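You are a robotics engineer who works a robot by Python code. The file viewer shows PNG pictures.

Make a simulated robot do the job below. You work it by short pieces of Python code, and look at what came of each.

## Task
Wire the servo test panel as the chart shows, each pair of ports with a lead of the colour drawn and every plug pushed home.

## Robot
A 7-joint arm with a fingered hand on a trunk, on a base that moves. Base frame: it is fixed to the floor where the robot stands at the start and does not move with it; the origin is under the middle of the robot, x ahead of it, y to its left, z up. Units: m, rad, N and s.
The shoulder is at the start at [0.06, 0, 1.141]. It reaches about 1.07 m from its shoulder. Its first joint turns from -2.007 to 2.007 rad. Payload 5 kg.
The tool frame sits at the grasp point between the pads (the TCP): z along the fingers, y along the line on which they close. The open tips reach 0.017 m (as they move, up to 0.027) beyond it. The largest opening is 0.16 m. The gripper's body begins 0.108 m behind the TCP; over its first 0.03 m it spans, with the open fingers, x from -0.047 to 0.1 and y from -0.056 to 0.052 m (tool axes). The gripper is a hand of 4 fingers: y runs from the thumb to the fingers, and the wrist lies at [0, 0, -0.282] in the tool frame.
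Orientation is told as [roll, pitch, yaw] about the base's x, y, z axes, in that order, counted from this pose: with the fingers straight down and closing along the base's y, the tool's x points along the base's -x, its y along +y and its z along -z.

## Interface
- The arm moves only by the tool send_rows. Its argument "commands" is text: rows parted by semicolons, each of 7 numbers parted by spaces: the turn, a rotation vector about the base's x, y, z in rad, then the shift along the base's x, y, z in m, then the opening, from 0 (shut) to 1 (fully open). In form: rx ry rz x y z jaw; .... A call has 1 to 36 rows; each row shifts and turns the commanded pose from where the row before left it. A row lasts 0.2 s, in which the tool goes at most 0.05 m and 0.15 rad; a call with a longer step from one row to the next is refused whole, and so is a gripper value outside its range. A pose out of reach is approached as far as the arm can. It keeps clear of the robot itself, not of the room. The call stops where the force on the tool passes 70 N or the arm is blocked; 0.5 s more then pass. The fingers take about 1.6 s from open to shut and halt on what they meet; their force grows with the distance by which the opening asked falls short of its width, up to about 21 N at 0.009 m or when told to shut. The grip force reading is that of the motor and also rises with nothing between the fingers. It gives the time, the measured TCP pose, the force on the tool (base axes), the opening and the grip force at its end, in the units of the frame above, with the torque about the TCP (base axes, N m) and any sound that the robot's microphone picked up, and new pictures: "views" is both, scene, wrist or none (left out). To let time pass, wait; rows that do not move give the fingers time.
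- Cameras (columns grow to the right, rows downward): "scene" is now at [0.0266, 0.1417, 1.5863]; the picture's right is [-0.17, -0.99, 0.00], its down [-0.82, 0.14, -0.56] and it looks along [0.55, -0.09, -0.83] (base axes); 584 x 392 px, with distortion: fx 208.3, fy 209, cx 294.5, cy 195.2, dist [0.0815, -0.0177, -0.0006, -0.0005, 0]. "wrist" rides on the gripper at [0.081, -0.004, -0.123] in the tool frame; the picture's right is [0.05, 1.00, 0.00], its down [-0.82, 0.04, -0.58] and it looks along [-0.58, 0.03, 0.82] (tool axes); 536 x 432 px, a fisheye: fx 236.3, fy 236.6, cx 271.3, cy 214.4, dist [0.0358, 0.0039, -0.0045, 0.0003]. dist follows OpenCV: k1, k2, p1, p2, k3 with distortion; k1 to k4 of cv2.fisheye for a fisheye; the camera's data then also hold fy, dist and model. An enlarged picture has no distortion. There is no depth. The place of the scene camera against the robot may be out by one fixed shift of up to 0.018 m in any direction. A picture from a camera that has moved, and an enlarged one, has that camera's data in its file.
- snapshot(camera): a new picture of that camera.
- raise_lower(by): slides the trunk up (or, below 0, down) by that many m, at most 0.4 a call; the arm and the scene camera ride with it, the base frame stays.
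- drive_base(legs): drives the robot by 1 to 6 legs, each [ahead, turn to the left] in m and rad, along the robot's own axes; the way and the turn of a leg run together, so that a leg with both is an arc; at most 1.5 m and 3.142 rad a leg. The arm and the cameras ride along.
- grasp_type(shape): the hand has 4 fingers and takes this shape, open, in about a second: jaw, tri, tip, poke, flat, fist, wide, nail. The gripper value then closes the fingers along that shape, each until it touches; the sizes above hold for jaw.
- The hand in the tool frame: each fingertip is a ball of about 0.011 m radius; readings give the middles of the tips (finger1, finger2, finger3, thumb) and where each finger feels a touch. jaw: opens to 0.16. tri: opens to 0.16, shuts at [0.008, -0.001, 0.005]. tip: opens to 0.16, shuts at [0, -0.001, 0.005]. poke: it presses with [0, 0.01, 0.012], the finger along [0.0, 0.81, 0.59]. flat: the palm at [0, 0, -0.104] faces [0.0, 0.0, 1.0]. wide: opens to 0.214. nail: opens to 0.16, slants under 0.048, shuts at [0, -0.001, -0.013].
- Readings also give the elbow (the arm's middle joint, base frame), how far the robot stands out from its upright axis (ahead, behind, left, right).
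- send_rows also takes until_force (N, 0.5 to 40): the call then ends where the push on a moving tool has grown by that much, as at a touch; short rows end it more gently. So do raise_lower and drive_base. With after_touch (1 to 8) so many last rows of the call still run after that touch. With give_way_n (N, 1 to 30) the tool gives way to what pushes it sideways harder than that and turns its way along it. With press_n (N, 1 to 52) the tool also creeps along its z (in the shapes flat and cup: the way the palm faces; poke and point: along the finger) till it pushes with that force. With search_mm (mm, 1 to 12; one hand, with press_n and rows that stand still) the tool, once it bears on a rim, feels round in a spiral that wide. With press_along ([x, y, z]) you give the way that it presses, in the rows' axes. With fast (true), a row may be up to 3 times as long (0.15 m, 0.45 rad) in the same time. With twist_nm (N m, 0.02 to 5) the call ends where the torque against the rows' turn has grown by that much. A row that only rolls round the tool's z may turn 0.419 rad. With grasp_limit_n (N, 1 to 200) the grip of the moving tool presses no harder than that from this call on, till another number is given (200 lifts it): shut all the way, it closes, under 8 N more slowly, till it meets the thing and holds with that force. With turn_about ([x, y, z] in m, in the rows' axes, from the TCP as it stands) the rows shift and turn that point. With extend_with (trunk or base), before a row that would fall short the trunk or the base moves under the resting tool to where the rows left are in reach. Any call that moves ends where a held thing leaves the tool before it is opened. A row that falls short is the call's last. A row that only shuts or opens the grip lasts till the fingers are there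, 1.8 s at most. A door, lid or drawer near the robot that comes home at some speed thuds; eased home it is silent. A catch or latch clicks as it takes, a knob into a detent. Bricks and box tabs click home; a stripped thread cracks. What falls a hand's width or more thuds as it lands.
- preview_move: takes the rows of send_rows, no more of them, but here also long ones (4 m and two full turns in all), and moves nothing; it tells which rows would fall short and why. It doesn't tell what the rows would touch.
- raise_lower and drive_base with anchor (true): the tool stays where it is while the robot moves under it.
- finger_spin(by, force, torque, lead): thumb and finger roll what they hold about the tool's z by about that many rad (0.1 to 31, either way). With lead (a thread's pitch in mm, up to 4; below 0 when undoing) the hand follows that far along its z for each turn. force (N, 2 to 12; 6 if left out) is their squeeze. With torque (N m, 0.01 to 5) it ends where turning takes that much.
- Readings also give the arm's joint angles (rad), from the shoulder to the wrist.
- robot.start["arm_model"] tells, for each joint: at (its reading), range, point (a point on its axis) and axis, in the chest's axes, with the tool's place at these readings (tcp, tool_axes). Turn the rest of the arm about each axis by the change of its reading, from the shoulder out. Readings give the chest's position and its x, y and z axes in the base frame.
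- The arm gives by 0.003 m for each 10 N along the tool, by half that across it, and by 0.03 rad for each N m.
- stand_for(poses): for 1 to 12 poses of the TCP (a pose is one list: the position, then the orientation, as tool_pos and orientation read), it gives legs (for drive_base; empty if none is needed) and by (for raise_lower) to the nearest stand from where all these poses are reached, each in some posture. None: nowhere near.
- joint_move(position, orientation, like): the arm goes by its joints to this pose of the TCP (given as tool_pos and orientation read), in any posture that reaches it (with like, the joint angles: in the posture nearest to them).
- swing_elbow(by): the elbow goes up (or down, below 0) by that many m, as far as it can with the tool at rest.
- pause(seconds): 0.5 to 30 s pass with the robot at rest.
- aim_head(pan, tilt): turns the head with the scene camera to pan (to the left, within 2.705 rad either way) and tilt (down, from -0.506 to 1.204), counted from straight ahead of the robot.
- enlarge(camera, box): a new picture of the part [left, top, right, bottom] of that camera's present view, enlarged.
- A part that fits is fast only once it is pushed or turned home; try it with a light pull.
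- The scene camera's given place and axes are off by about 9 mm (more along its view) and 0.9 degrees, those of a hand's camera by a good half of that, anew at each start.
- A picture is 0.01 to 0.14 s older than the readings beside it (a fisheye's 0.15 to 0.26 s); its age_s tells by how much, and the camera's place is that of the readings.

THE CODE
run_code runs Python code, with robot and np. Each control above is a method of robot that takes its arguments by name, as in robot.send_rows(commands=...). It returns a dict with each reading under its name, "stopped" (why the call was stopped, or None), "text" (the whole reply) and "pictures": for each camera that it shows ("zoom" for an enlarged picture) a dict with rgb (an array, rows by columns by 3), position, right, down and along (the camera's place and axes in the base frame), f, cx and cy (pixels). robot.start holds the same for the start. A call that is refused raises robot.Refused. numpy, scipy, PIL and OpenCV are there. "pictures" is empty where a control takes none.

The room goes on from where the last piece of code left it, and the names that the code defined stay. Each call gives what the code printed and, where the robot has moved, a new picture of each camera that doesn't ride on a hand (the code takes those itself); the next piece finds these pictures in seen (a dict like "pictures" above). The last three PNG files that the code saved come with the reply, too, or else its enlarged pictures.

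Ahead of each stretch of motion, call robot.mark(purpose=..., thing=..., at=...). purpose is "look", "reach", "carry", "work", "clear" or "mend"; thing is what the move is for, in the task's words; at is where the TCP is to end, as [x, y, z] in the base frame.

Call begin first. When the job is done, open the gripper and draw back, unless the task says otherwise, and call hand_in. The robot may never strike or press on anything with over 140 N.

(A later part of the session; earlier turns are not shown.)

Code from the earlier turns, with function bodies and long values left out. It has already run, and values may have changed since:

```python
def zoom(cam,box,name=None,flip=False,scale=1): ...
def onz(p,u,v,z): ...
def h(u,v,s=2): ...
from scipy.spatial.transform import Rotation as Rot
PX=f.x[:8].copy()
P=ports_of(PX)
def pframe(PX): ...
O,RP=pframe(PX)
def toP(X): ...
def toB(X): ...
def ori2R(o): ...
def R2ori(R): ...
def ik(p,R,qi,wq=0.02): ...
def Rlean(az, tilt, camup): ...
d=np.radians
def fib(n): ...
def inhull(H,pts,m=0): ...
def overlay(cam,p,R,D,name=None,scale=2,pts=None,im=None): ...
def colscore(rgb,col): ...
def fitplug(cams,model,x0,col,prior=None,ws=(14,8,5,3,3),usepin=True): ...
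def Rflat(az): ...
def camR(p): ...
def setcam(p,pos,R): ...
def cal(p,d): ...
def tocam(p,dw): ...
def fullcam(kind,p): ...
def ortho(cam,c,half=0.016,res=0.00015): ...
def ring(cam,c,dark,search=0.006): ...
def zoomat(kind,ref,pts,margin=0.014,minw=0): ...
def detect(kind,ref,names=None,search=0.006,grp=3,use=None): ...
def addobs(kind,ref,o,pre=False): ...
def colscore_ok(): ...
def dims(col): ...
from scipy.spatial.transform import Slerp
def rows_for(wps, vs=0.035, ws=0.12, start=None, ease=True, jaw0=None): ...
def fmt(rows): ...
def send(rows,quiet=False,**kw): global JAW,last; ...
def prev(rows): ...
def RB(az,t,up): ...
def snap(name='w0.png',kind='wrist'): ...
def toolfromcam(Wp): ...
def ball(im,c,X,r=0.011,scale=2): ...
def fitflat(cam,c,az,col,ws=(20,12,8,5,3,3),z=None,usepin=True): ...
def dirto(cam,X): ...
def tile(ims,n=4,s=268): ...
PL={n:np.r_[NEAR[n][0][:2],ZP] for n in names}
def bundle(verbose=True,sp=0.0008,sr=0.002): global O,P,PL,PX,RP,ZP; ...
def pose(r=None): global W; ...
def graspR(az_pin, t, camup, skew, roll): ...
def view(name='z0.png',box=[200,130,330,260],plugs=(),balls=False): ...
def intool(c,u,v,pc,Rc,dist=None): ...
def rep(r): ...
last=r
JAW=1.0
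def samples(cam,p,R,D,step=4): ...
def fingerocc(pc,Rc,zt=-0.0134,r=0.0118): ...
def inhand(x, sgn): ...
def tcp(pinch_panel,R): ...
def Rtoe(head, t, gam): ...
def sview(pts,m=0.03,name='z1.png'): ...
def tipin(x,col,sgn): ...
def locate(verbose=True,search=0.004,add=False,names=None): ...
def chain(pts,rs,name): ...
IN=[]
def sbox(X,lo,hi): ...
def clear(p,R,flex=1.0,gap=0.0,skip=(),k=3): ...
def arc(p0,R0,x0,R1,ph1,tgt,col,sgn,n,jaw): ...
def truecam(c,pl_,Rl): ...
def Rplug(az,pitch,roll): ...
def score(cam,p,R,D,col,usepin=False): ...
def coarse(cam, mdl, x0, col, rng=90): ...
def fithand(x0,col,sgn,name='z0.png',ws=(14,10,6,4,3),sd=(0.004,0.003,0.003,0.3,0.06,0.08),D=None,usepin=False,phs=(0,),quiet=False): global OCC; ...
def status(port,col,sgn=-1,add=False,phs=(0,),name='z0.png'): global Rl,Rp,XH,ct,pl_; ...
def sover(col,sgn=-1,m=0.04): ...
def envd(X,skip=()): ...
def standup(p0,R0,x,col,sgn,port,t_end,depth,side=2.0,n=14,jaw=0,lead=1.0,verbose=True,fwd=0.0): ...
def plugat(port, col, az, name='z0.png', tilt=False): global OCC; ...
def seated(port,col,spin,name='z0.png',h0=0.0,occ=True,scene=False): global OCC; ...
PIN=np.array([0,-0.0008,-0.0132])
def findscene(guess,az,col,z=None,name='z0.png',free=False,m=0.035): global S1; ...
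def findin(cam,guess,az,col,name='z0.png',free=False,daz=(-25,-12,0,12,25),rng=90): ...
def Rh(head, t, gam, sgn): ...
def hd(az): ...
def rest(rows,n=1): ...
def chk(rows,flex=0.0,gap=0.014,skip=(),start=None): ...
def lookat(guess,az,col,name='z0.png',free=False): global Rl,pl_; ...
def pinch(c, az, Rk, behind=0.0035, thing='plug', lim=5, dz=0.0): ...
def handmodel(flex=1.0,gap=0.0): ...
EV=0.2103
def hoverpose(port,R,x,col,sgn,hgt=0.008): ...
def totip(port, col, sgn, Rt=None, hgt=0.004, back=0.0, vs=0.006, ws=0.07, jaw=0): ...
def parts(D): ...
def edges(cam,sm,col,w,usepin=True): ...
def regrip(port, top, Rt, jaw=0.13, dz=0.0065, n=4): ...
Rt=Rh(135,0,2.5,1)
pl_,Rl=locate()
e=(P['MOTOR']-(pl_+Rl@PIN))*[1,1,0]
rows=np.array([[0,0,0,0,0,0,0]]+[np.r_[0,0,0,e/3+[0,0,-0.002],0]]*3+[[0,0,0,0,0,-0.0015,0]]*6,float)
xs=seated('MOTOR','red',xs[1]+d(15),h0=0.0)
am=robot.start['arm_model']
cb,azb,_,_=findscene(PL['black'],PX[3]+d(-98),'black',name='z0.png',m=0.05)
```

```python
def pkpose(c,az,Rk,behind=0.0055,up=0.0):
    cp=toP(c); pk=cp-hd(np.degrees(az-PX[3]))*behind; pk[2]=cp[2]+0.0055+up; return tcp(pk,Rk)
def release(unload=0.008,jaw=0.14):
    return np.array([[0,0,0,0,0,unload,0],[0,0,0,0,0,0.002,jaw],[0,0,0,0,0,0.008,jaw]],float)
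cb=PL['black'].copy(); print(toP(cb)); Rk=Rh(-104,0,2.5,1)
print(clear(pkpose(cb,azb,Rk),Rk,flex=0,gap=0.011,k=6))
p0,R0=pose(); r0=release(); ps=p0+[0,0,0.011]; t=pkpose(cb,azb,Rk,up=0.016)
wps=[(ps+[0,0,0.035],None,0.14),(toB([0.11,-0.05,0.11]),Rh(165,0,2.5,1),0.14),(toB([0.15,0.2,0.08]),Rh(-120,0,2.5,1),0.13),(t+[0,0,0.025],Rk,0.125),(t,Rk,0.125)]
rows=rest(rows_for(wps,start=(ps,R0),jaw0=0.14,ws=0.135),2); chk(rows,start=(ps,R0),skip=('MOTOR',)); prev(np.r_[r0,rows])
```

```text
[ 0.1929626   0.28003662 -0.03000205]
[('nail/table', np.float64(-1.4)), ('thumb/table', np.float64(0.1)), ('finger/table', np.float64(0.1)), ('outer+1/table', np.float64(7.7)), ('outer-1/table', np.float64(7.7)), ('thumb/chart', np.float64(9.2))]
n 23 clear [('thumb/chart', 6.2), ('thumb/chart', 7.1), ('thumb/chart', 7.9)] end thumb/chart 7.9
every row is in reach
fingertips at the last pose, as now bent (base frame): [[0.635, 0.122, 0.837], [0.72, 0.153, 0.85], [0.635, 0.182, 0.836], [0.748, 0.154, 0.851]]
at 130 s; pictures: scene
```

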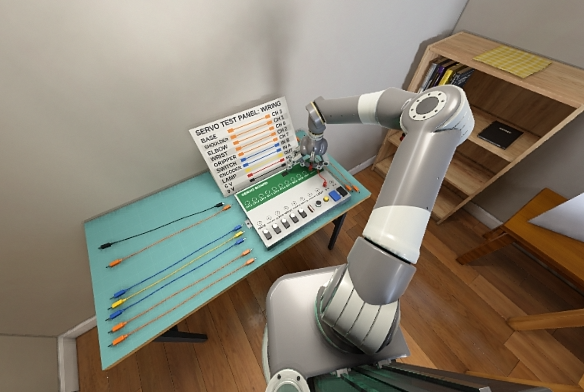

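```python
Rk=Rh(-102,0,2.5,1); t=pkpose(cb,azb,Rk,up=0.016)
wps=[(ps+[0,0,0.035],None,0.14),(toB([0.11,-0.05,0.11]),Rh(165,0,2.5,1),0.14),(toB([0.14,0.21,0.085]),Rh(-118,0,2.5,1),0.13),(t+RP@np.array([-0.01,0.004,0.028]),Rk,0.125),(t,Rk,0.125)]
rows=rest(rows_for(wps,start=(ps,R0),jaw0=0.14,ws=0.135),2); chk(rows,start=(ps,R0),skip=('MOTOR',))
robot.mark(purpose='clear',thing='red plug in MOTOR',at=list(ps)); send(r0,quiet=True)
robot.mark(purpose='reach',thing='first plug of the black lead',at=list(t)); send(rows)
cb,azb,_,_=lookat(cb,azb,'black'); snap()
S1=robot.snapshot(camera='scene')['pictures']['scene']; cam=sview([toB([-0.1,-0.32,0]),toB([0.22,-0.05,0]),toB([-0.1,-0.05,0]),toB([0.22,-0.32,0])],0.01,'z2.png')
```

```text
n 24 clear [('thumb/chart', 10.4), ('thumb/chart', 11.7), ('thumb/chart', 17.8)] end thumb/chart 10.4
stop:  | t 136.4 TCP [ 0.1937  0.284  -0.0211] F [ 0.6  0.4 -0.6] M [-0.01  0.   -0.01] gap 0.0208 grip 0.0 q [ 0.    1.21  1.08  1.49 -1.48  1.38 -2.47]
   mean force: [0.58, 0.33, -0.3]
no rings
black at [191.8 283.9 -30. ] heading -99.0 pitch 0.0 roll 0.0 n 119 score 93
at 136 s; pictures: scene, z0.png, w0.png, z2.png
```

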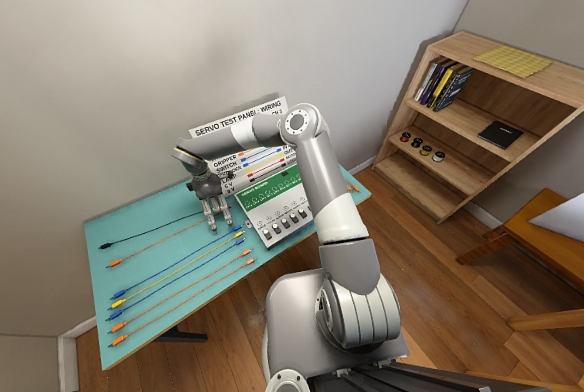

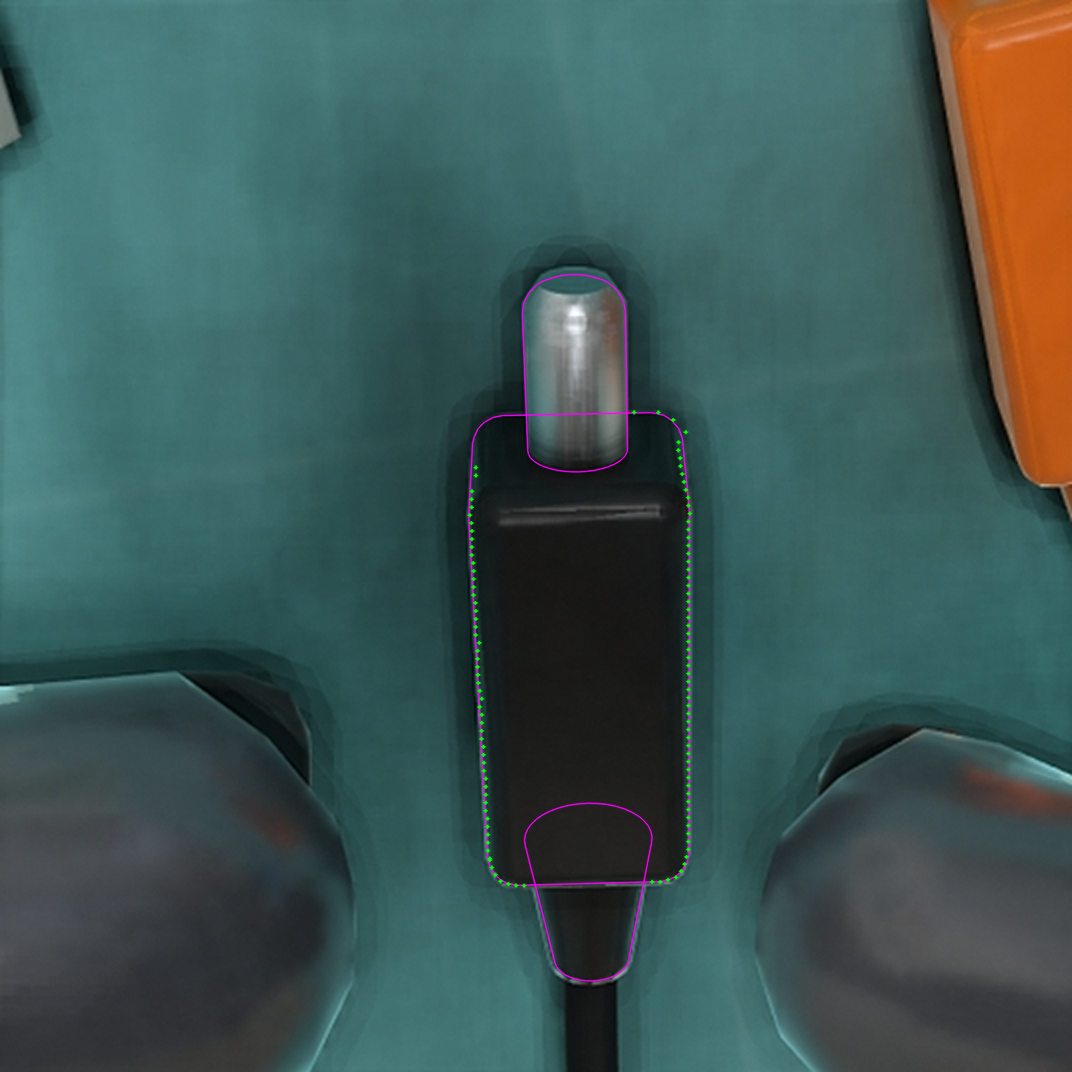

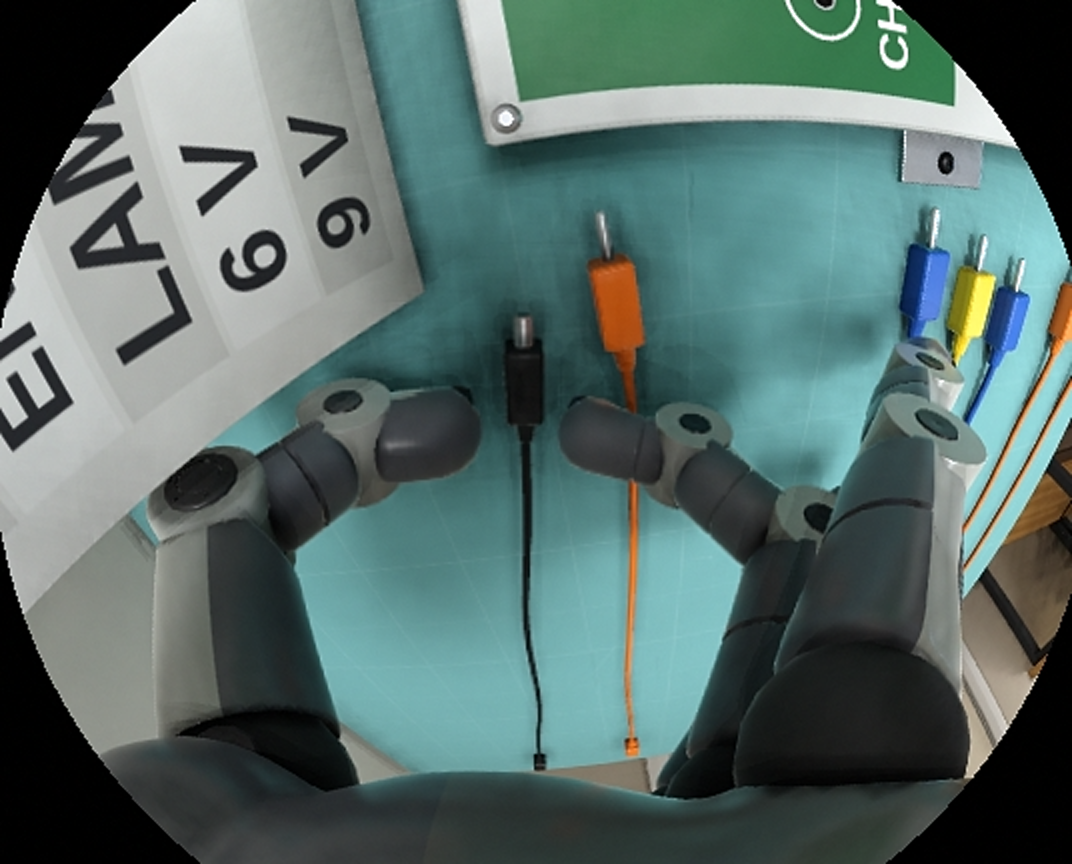

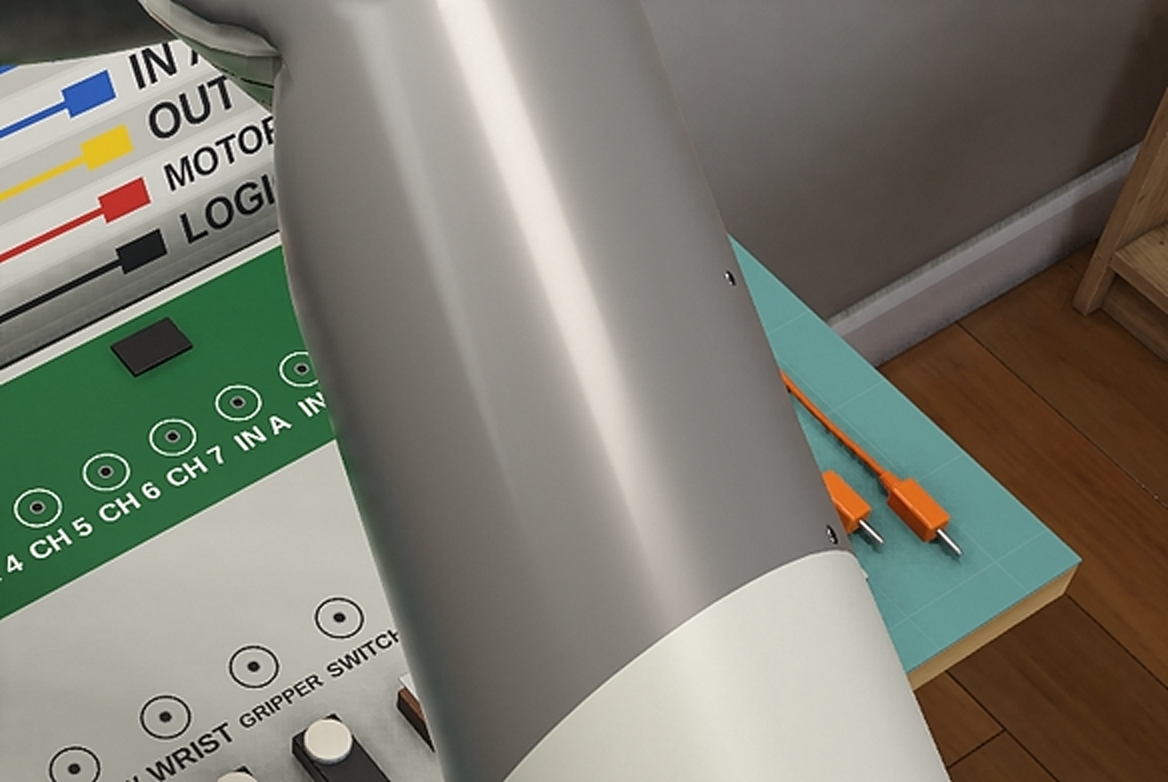

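```python
def pinch(c,az,Rk,behind=0.0055,thing='plug',lim=6,over=0.003):
    # from the hover (true pose pl_,Rl) down onto the surface round the plug, and shut
    pc,Rc=pose(); off=pc-pl_; Rk_=Rc@Rl.T@Rk; t=pkpose(c,az,Rk,behind)+off
    rows=rows_for([(np.r_[t[:2],pc[2]-0.005],Rk_,None),(t+[0,0,0.003],None,None)],vs=0.005,ease=False,start=(pc,Rc)); rows=np.r_[rows,[[0,0,0,0,0,-(0.003+over)/3,JAW]]*3]
    robot.mark(purpose='reach',thing=thing,at=list(t))
    r=send(rows,until_force=3); hgt=(pose(r)[0]-t)[2]; print('above the aim by %.1f mm'%(hgt*1000))
    if hgt>0.0025: print('TOO HIGH, not shut'); return False
    send([[0,0,0,0,0,0,0]],grasp_limit_n=lim,press_n=3); return True
print(last['elbow'])
ok=pinch(cb,azb,Rh(-102,0,4,1),thing='first plug of the black lead')
if ok: XH=fithand([0.0055,0,0.0055,0,0,0],'black',1,usepin=True)
else: view()
```

```text
[0.5556, -0.1576, 1.2625]
stop: stopped in row 7: the force on the tool changed by as much as was aske | t 138.4 TCP [ 0.1909  0.2891 -0.0375] F [-0.1 -0.1  1.2] M [-0.05 -0.01 -0.03] gap 0.0205 grip 0.0 q [-0.02  1.24  1.06  1.46 -1.47  1.38 -2.49]
   touch: [-, -, -, [-0.0001, -0.0248, -0.0017]]
above the aim by 0.1 mm
stop:  | t 140.3 TCP [ 0.1879  0.2906 -0.037 ] F [-2.1  0.6  4.5] M [0.07 0.5  0.  ] gap 0.0089 grip 5.9 q [-0.02  1.24  1.06  1.45 -1.46  1.39 -2.5 ]
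   touch: [[0.0301, 0.104, 0.0077], [0.0003, 0.0048, -0.0138], [-0.0297, 0.1043, 0.0081], [-0.0001, -0.0071, -0.0129]]
in hand: behind 6.2 side 0.5 off 6.5 mm; pivot 3.7 yaw 2.1 roll 1.6 deg; n=132 score=109
at 140 s; pictures: scene, z0.png
```

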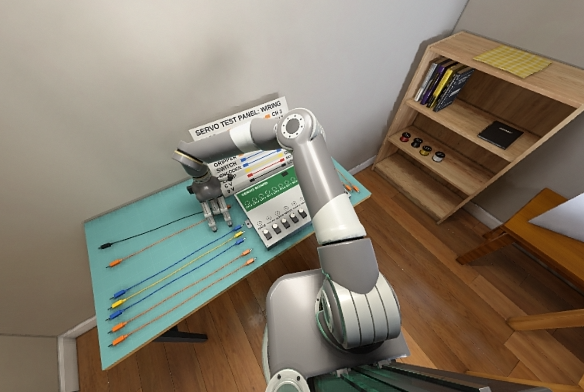

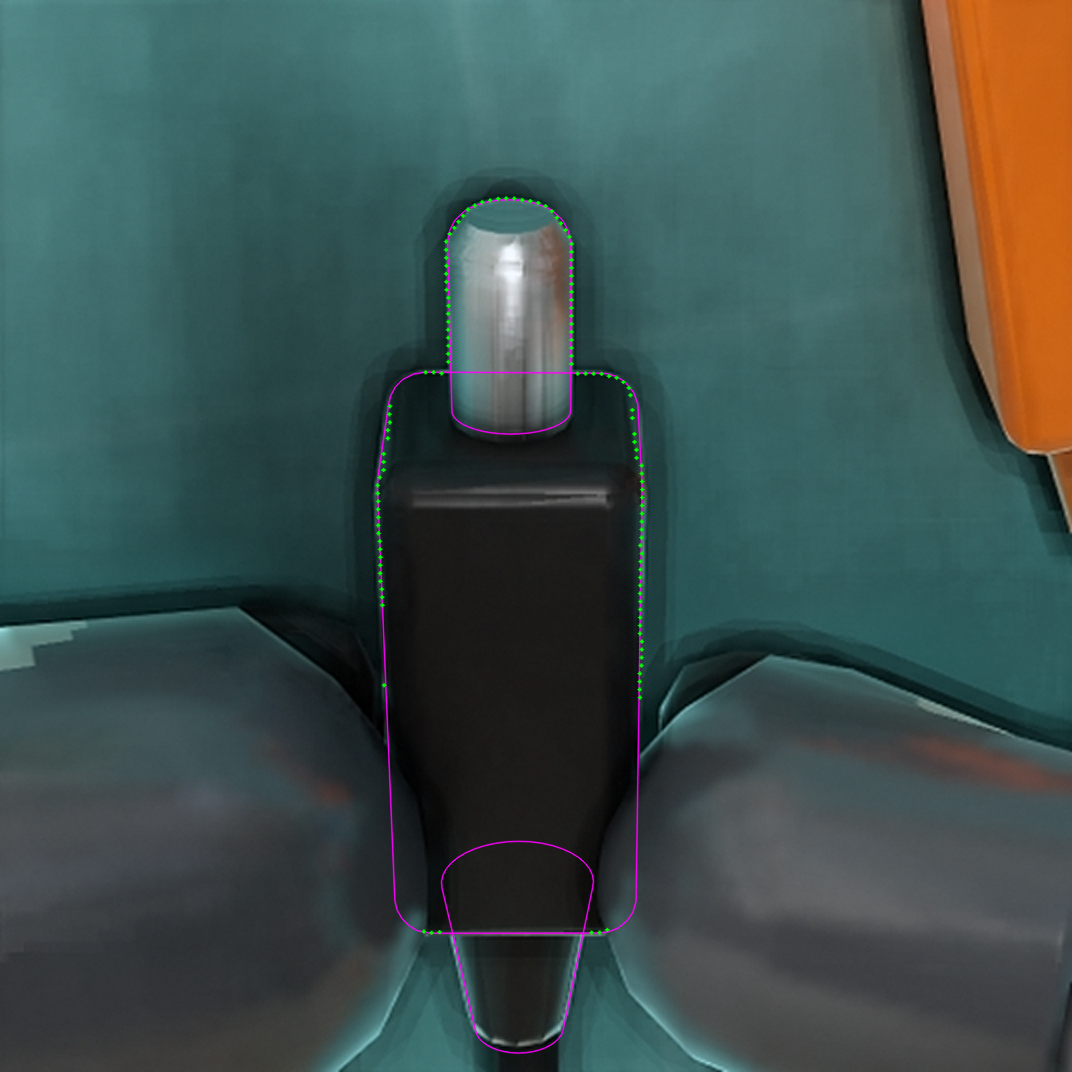

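```python
pc,Rc=pose(); Rt=Rh(90,0,8,1); t=tcp([0.1075,EV+0.0105,0.017],Rt)
wps=[(pc+[0,0,0.015],None,0),(toB([0.16,0.285,0.02]),Rh(-135,0,5,1),0),(toB([0.115,0.26,0.04]),Rh(165,0,8,1),0),(t+RP@np.array([-0.004,0.002,0.018]),Rh(100,0,8,1),0),(t,Rt,0)]
rows=rest(rows_for(wps,vs=0.02,ws=0.14),2); chk(rows[2:],flex=1,gap=0,start=(pc+rows[:2,3:6].sum(0),Rc)); chk(rows[2:],flex=0.5,gap=0,start=(pc+rows[:2,3:6].sum(0),Rc))
robot.mark(purpose='carry',thing='first plug of the black lead',at=list(t))
send(rows,grasp_limit_n=7); print(last['fingertips'],last['elbow'])
XH=fithand(XH,'black',1,usepin=True); pl_,Rl=locate(); print(toP(pl_+Rl@PIN)); snap()
```

```text
n 24 clear [('nail/panel', 4.6), ('thumb/chart', 7.0), ('nail/panel', 9.3)] end nail/panel 4.6
n 24 clear [('nail/panel', 4.6), ('thumb/chart', 7.0), ('nail/panel', 9.3)] end nail/panel 4.6
stop:  | t 145.5 TCP [0.1102 0.2193 0.0004] F [-0.3  0.2  0.2] M [ 0.02 -0.06 -0.02] gap 0.0074 grip 6.9 q [ 0.22  0.88  1.    2.   -1.39  0.93  0.77]
   mean force: [0.36, 0.45, -0.03] | touch: [-, [0.0003, 0.0044, -0.0113], -, [-0.0003, -0.0078, -0.0117]]
[[0.0304, 0.0941, 0.0043], [0.0002, 0.0132, -0.0117], [-0.0302, 0.0939, 0.0053], [0.0, -0.0181, -0.0139]] [0.4908, -0.2238, 1.3751]
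in hand: behind 6.4 side 0.3 off 7.0 mm; pivot 2.3 yaw 2.2 roll 0.9 deg; n=139 score=107
rings 15 shift [-0.  -0.7 -0.9] rot [-0.1  0.5 -2. ] rms 0.23
[0.10773817 0.21958848 0.01250835]
at 146 s; pictures: scene, z0.png, w0.png
```

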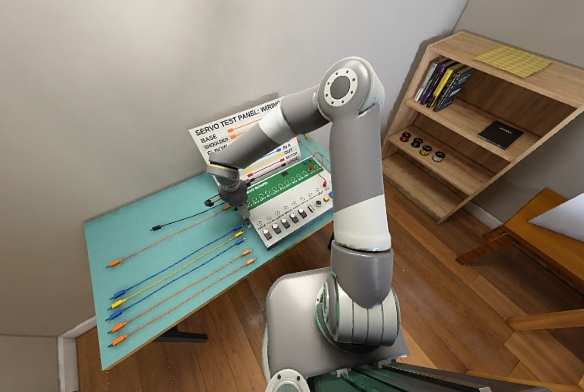

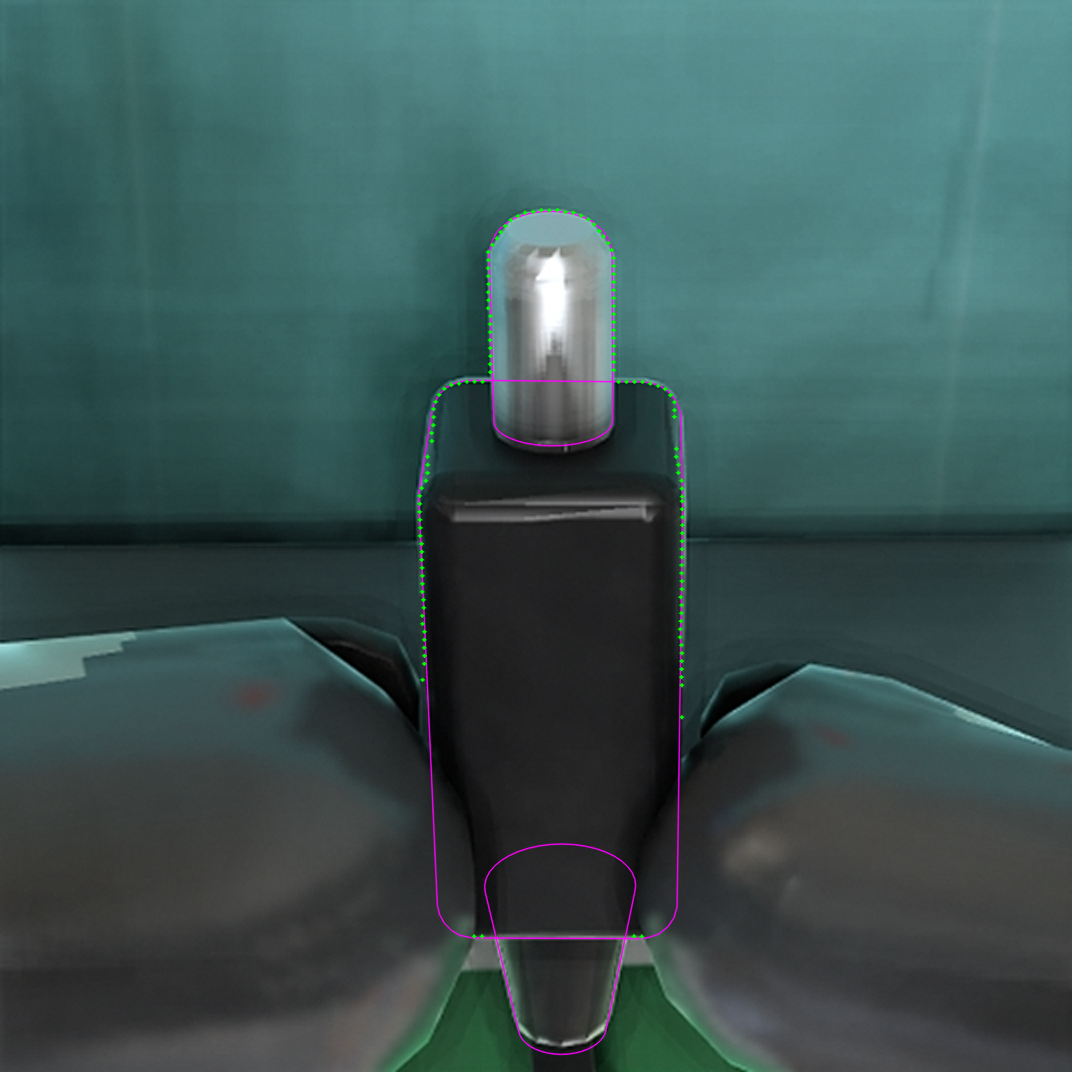

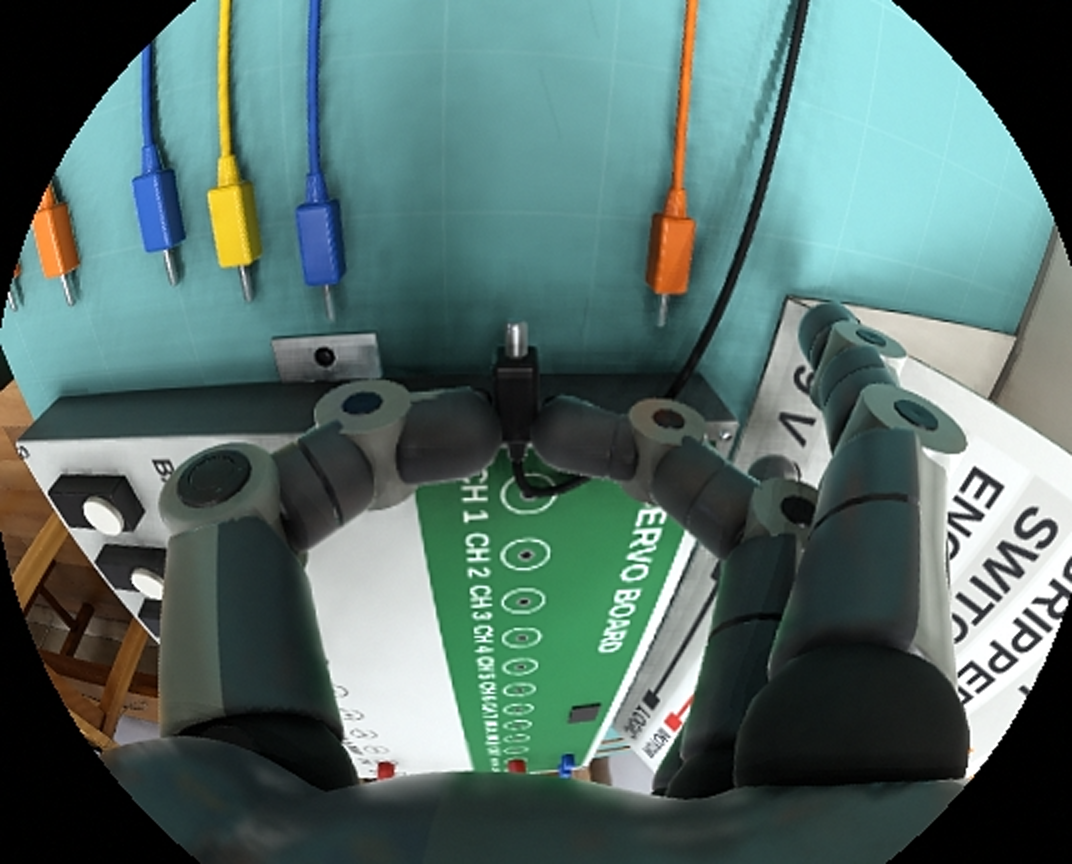

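```python
def turn(nrm,edge,path=((0.0118,0.0095),(0.0133,0.0055),(0.0142,0.0015),(0.0143,-0.002),(0.0143,-0.0055)),along=0.0,lim=6,thing='plug'):
    # nrm: outward normal (deg); edge: the edge's place along it; along: shift along the edge (toward nrm+90)
    n=hd(nrm); e=hd(nrm+90); pp=toP(pl_+Rl@PIN); a=pp@e+along; pts=[pp]+[e*a+n*(edge+o)+[0,0,w] for o,w in path if w<pp[2]-0.001]
    rows=np.c_[np.zeros((len(pts)-1,3)),np.diff(pts,axis=0)@RP.T,np.zeros(len(pts)-1)]; rows=rest(rows,2); chk(rows,flex=1,gap=0,start=(pl_,Rl))
    robot.mark(purpose='work',thing=thing,at=list(pose()[0]+rows[:,3:6].sum(0)))
    return send(rows,grasp_limit_n=lim,until_force=7)
turn(90,EV,thing='first plug of the black lead')
x=XH.copy(); x[3]=d(35); x[2]=0.005; XH=fithand(x,'black',1,phs=(-15,0,15),usepin=True); pl_,Rl=locate(); print(toP(pl_+Rl@PIN))
S1=robot.snapshot(camera='scene')['pictures']['scene']; cam=sview([toB([0.0,0.15,-0.036]),toB([0.25,0.15,-0.036]),toB([0.0,0.65,-0.036]),toB([0.25,0.65,-0.036])],0.01,'z1.png')
```

```text
n 7 clear [('outer-1/panel', 3.3), ('thumb/panel', 3.8), ('thumb/panel', 4.1)] end outer-1/panel 3.3
stop:  | t 147.1 TCP [ 0.1104  0.2244 -0.0179] F [0.2 1.6 1.1] M [-0.07  0.01 -0.02] gap 0.0064 grip 6.2 q [ 0.19  0.9   0.96  1.99 -1.42  0.91  0.81]
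   mean force: [-0.28, 1.91, 1.19] | touch: [-, [-0.001, 0.0048, -0.0108], -, [0.0011, -0.0072, -0.0111]]
in hand: behind 8.8 side -0.1 off 8.4 mm; pivot 44.9 yaw 3.4 roll 2.4 deg; n=125 score=115
rings 13 shift [-0.1  0.1 -0.7] rot [ 0.3 -0.5  0.4] rms 0.3
[ 0.10847519  0.22557015 -0.00321674]
at 147 s; pictures: scene, z0.png, z1.png
```

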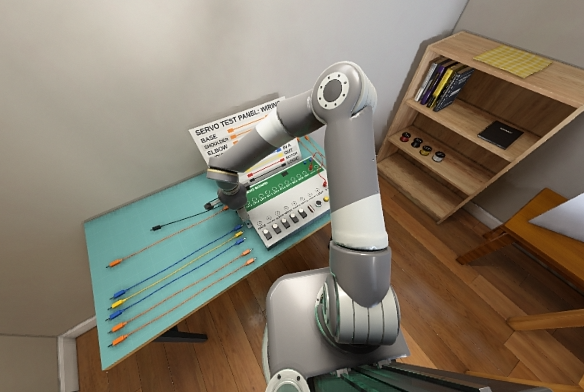

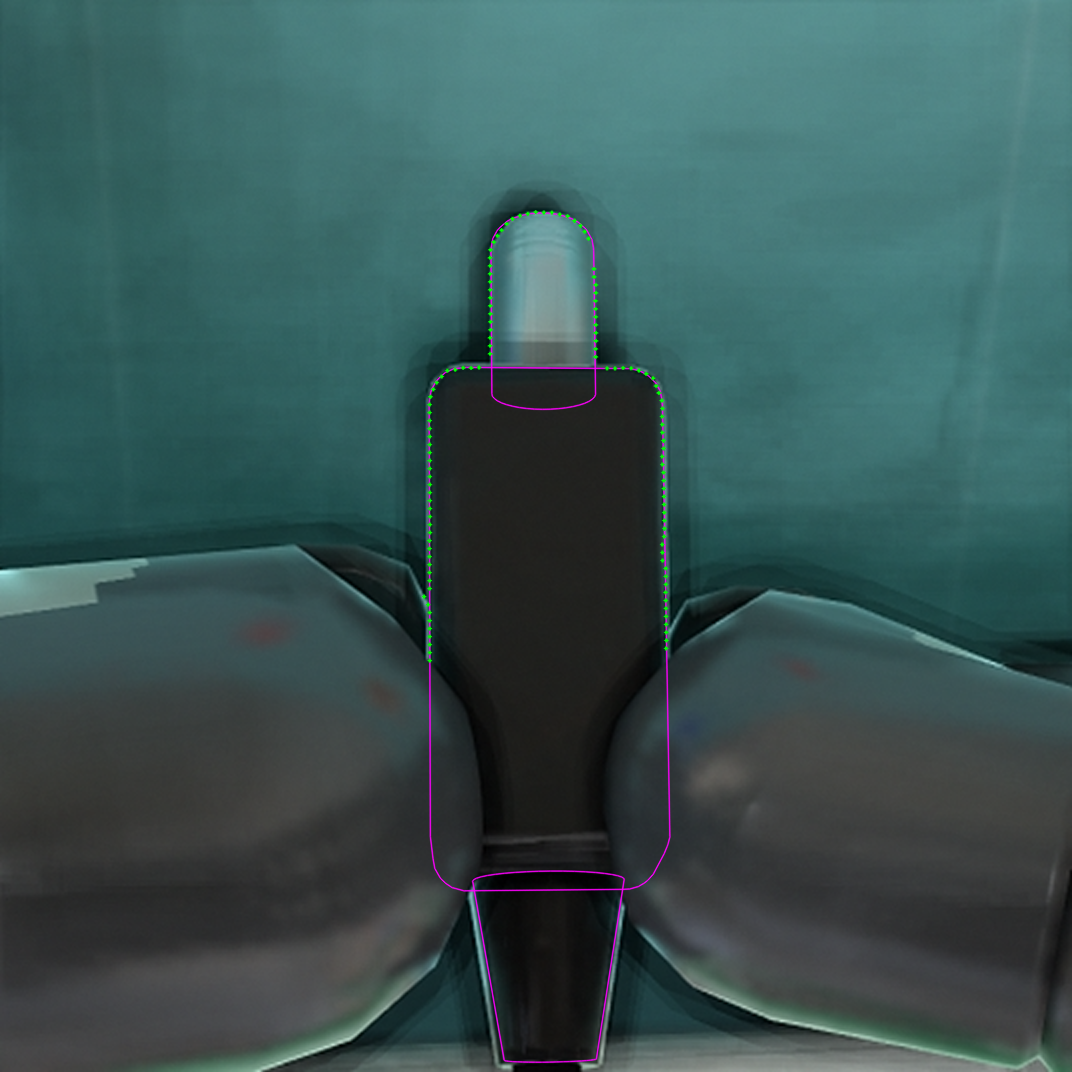

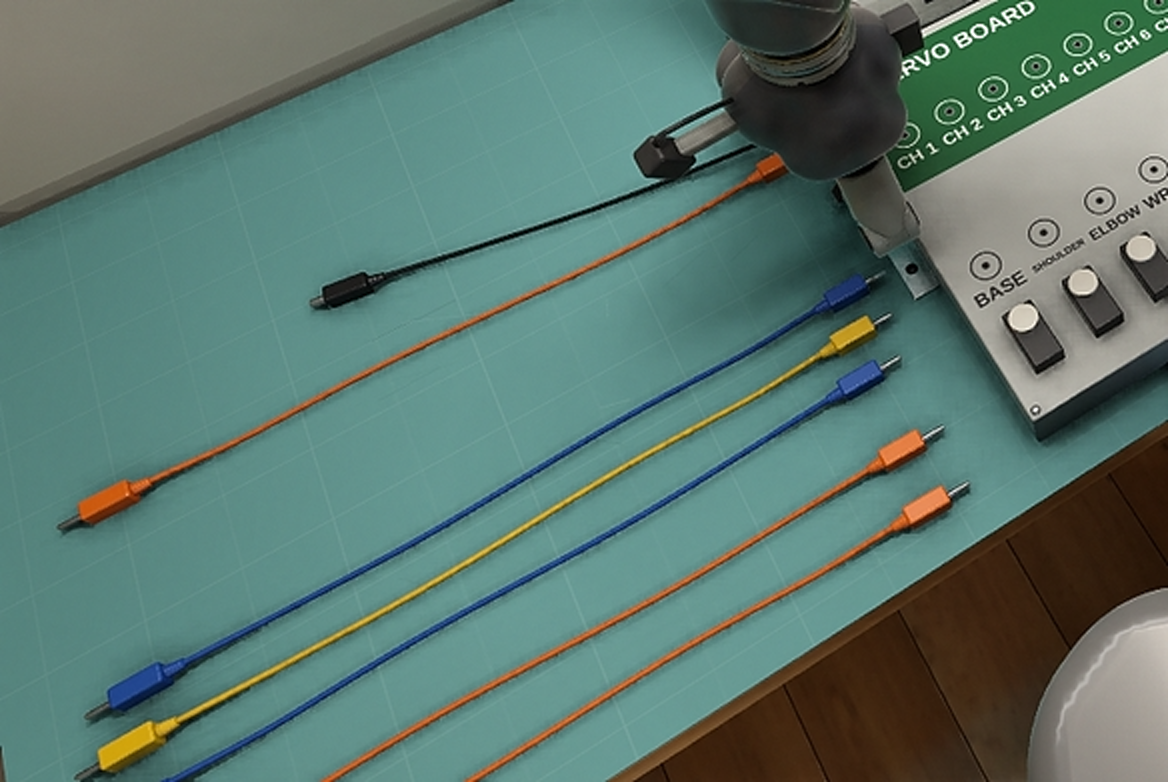

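```python
XH[2]=0.0065
Rv=Rh(48,22,3,1); pv=hoverpose('9V',Rv,XH,'black',1,0.009); print(clear(pv,Rv,k=5),clear(pv-[0,0,0.009],Rv,k=5))
pc,Rc=pose(); r0=np.array([np.r_[0,0,0,RP@np.array([0,0.002,0.003]),0],np.r_[0,0,0,RP@np.array([0,0,0.008]),0]]); ps=pc+r0[:,3:6].sum(0)-RP@np.array([0,0.001,0.002])
wps=[(ps+[0,0,0.02],None,0),(toB([0.135,0.195,0.13]),None,0),(toB([0.165,0.04,0.28]),None,0),(toB([0.06,-0.07,0.275]),Rh(75,5,6,1),0),(toB([-0.085,-0.14,0.22]),Rh(60,10,4,1),0),(toB([-0.03,-0.215,0.13]),Rh(50,18,3,1),0),(pv+RP@np.array([0.004,-0.006,0.035]),Rv,0),(pv,Rv,0)]
rows=rest(rows_for(wps,vs=0.03,start=(ps,Rc)),2); chk(rows,flex=1,gap=0,start=(ps,Rc)); prev(np.r_[r0,rows])
robot.mark(purpose='carry',thing='first plug of the black lead',at=list(pv))
send(r0,grasp_limit_n=8,quiet=True); send(rows); print(last['elbow'])
XH=fithand(XH,'black',1,phs=(-15,0,15),usepin=True); pl_,Rl=locate(); snap()
S1=robot.snapshot(camera='scene')['pictures']['scene']; cam=sview([toB([-0.13,-0.3,0]),toB([0.22,0.3,0]),toB([-0.13,0.3,0]),toB([0.22,-0.3,0])],0.01,'z1.png')
```

```text
[('thumb/6V', np.float64(16.8)), ('thumb/parts', np.float64(19.3)), ('nail/parts', np.float64(21.7)), ('outer+1/panel', np.float64(22.0)), ('nail/panel', np.float64(23.2))] [('thumb/parts', np.float64(10.8)), ('thumb/6V', np.float64(13.1)), ('nail/panel', np.float64(14.2)), ('finger/panel', np.float64(17.4)), ('thumb/panel', np.float64(17.4))]
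n 35 clear [('nail/panel', 10.5), ('thumb/6V', 16.8), ('thumb/6V', 19.2)] end thumb/6V 16.8
every row is in reach
fingertips at the last pose, as now bent (base frame): [[0.763, -0.38, 0.872], [0.679, -0.362, 0.895], [0.737, -0.429, 0.895], [0.654, -0.348, 0.896]]
stop:  | t 155.0 TCP [-0.0053 -0.1935  0.0263] F [-0.4  0.5  0.4] M [ 0.03 -0.01  0.  ] gap 0.0047 grip 8.1 q [ 0.72  0.83  0.84  1.86 -1.52  1.34  0.67]
   mean force: [0.0, 0.12, 0.2] | touch: [-, [-0.0003, 0.0044, -0.0099], -, [-0.0004, -0.0074, -0.0109]]
[0.405, -0.3516, 1.3855]
in hand: behind 8.6 side -0.6 off 8.5 mm; pivot 43.0 yaw 3.5 roll 3.0 deg; n=115 score=106
rings 4 shift [ 1.2 -2.3 -1.3] rot [-0.9 -2.2 -1.2] rms 0.61
at 155 s; pictures: scene, z0.png, w0.png, z1.png
```

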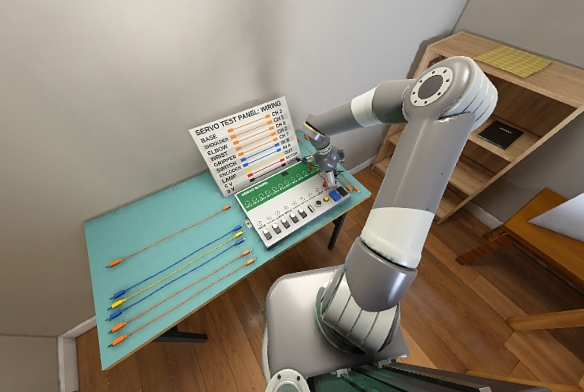

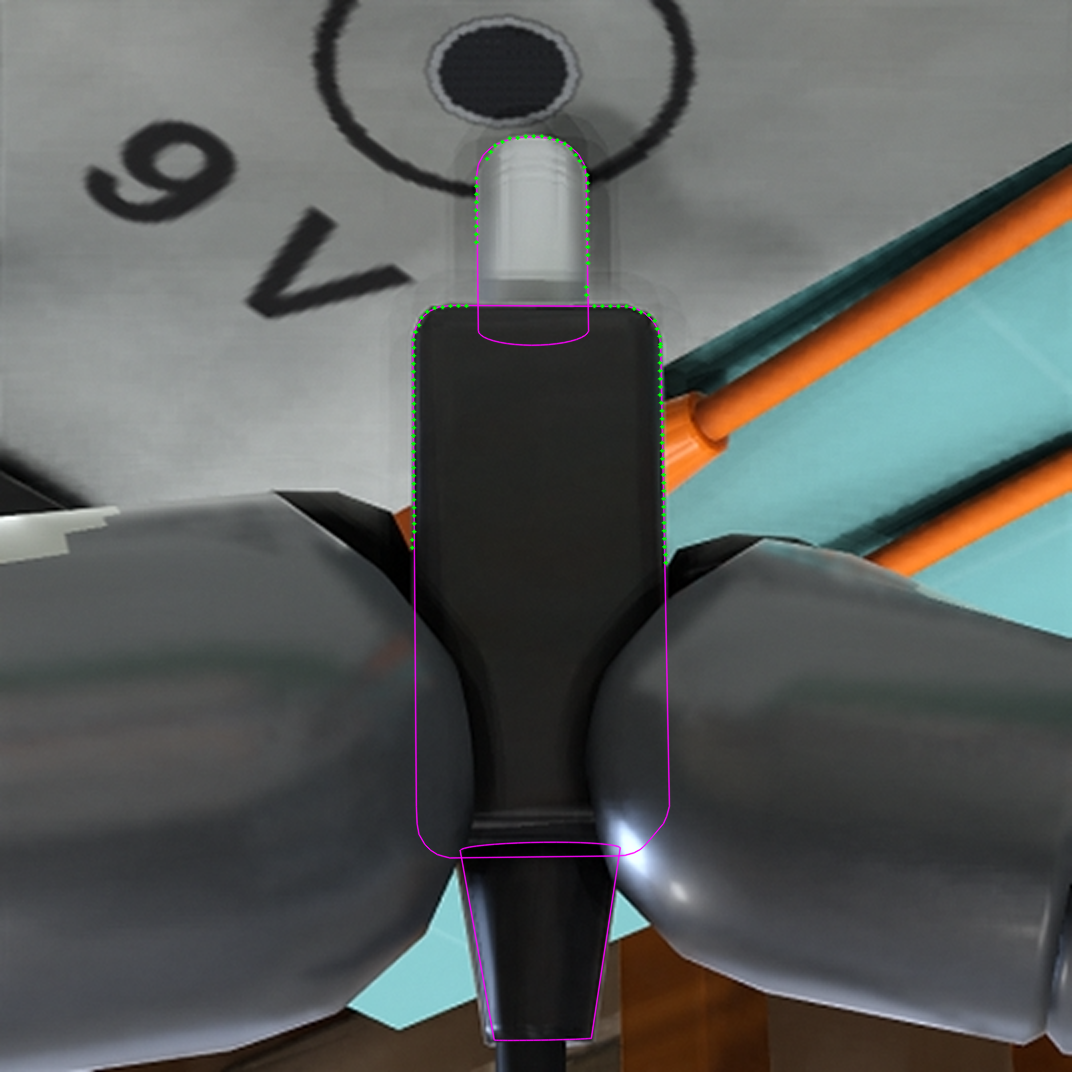

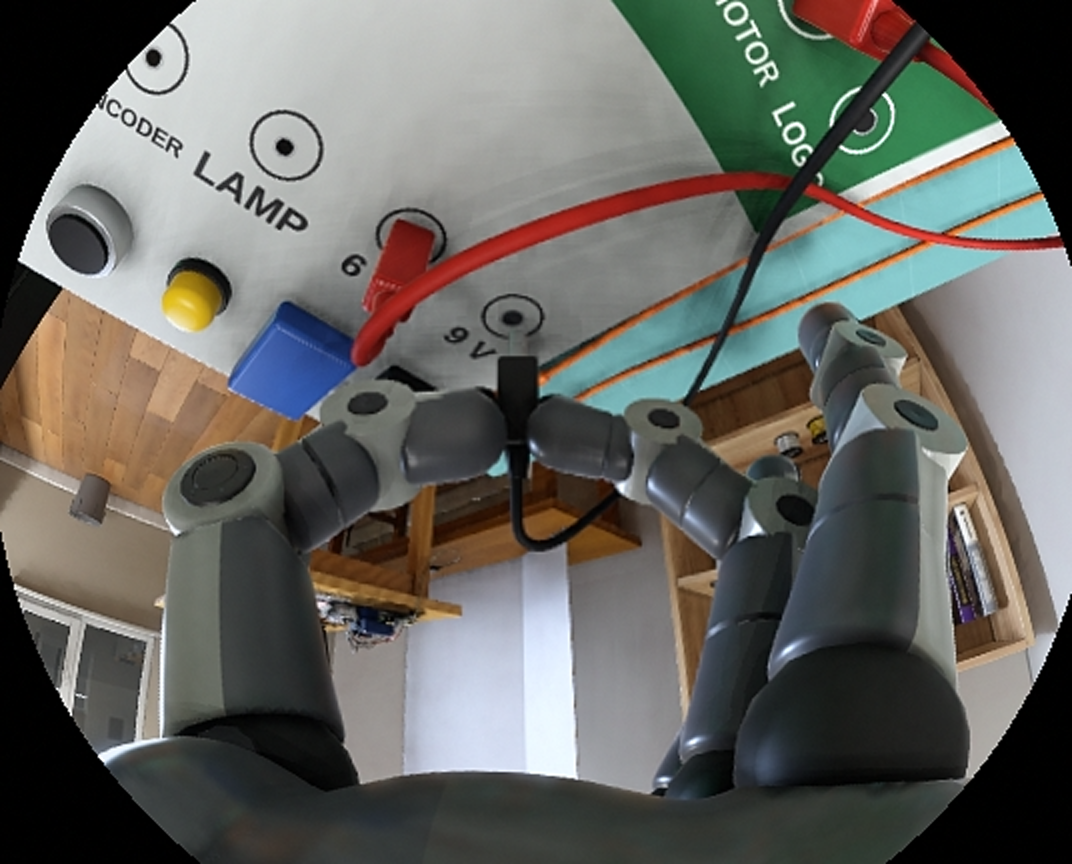

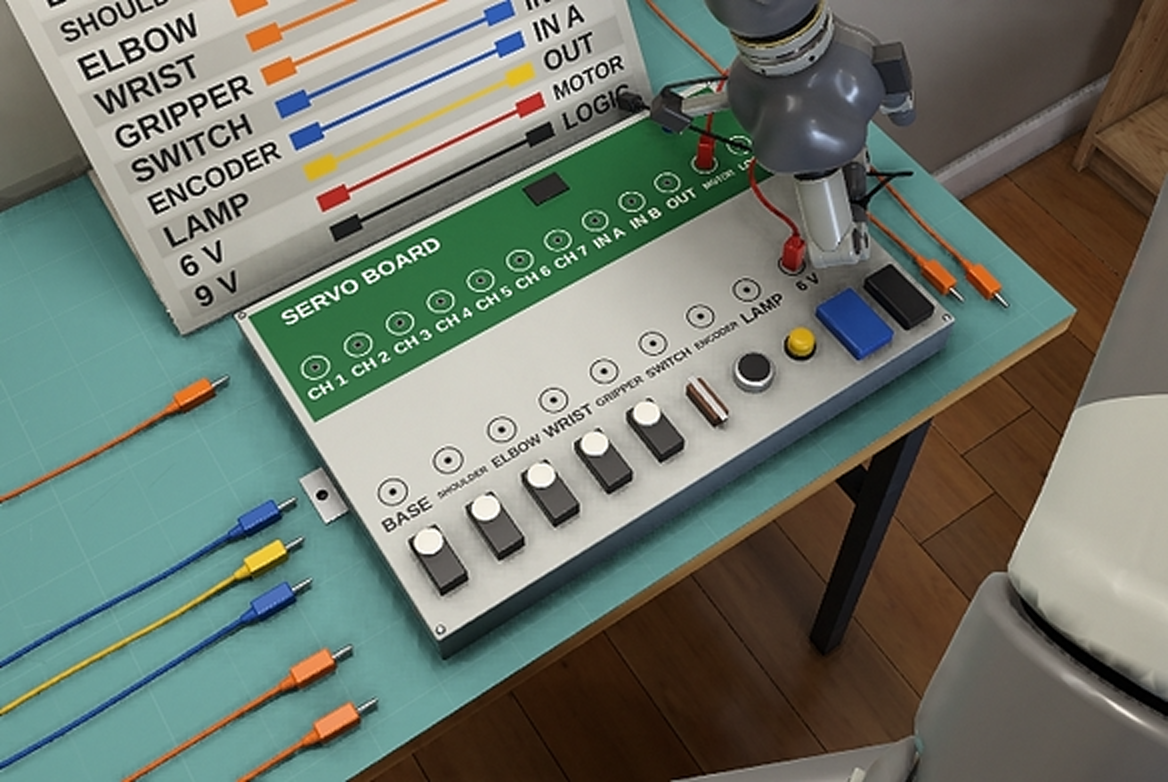

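```python
fp=onz(cam,*h(630,102),O[2]); print(toP(fp), toP(onz(cam,*h(630,102),O[2]+0.08)))
c2=sview([fp],0.09,'z1.png')
z=zoom('wrist',[330,0,536,200],'z2.png',scale=2)
z=zoom('wrist',[200,0,400,120],'z3.png',scale=2)
```

```text
[ 0.19897062 -0.13895022  0.        ] [ 0.1351396  -0.09328224  0.08      ]
at 155 s; pictures: z1.png, z2.png, z3.png
```

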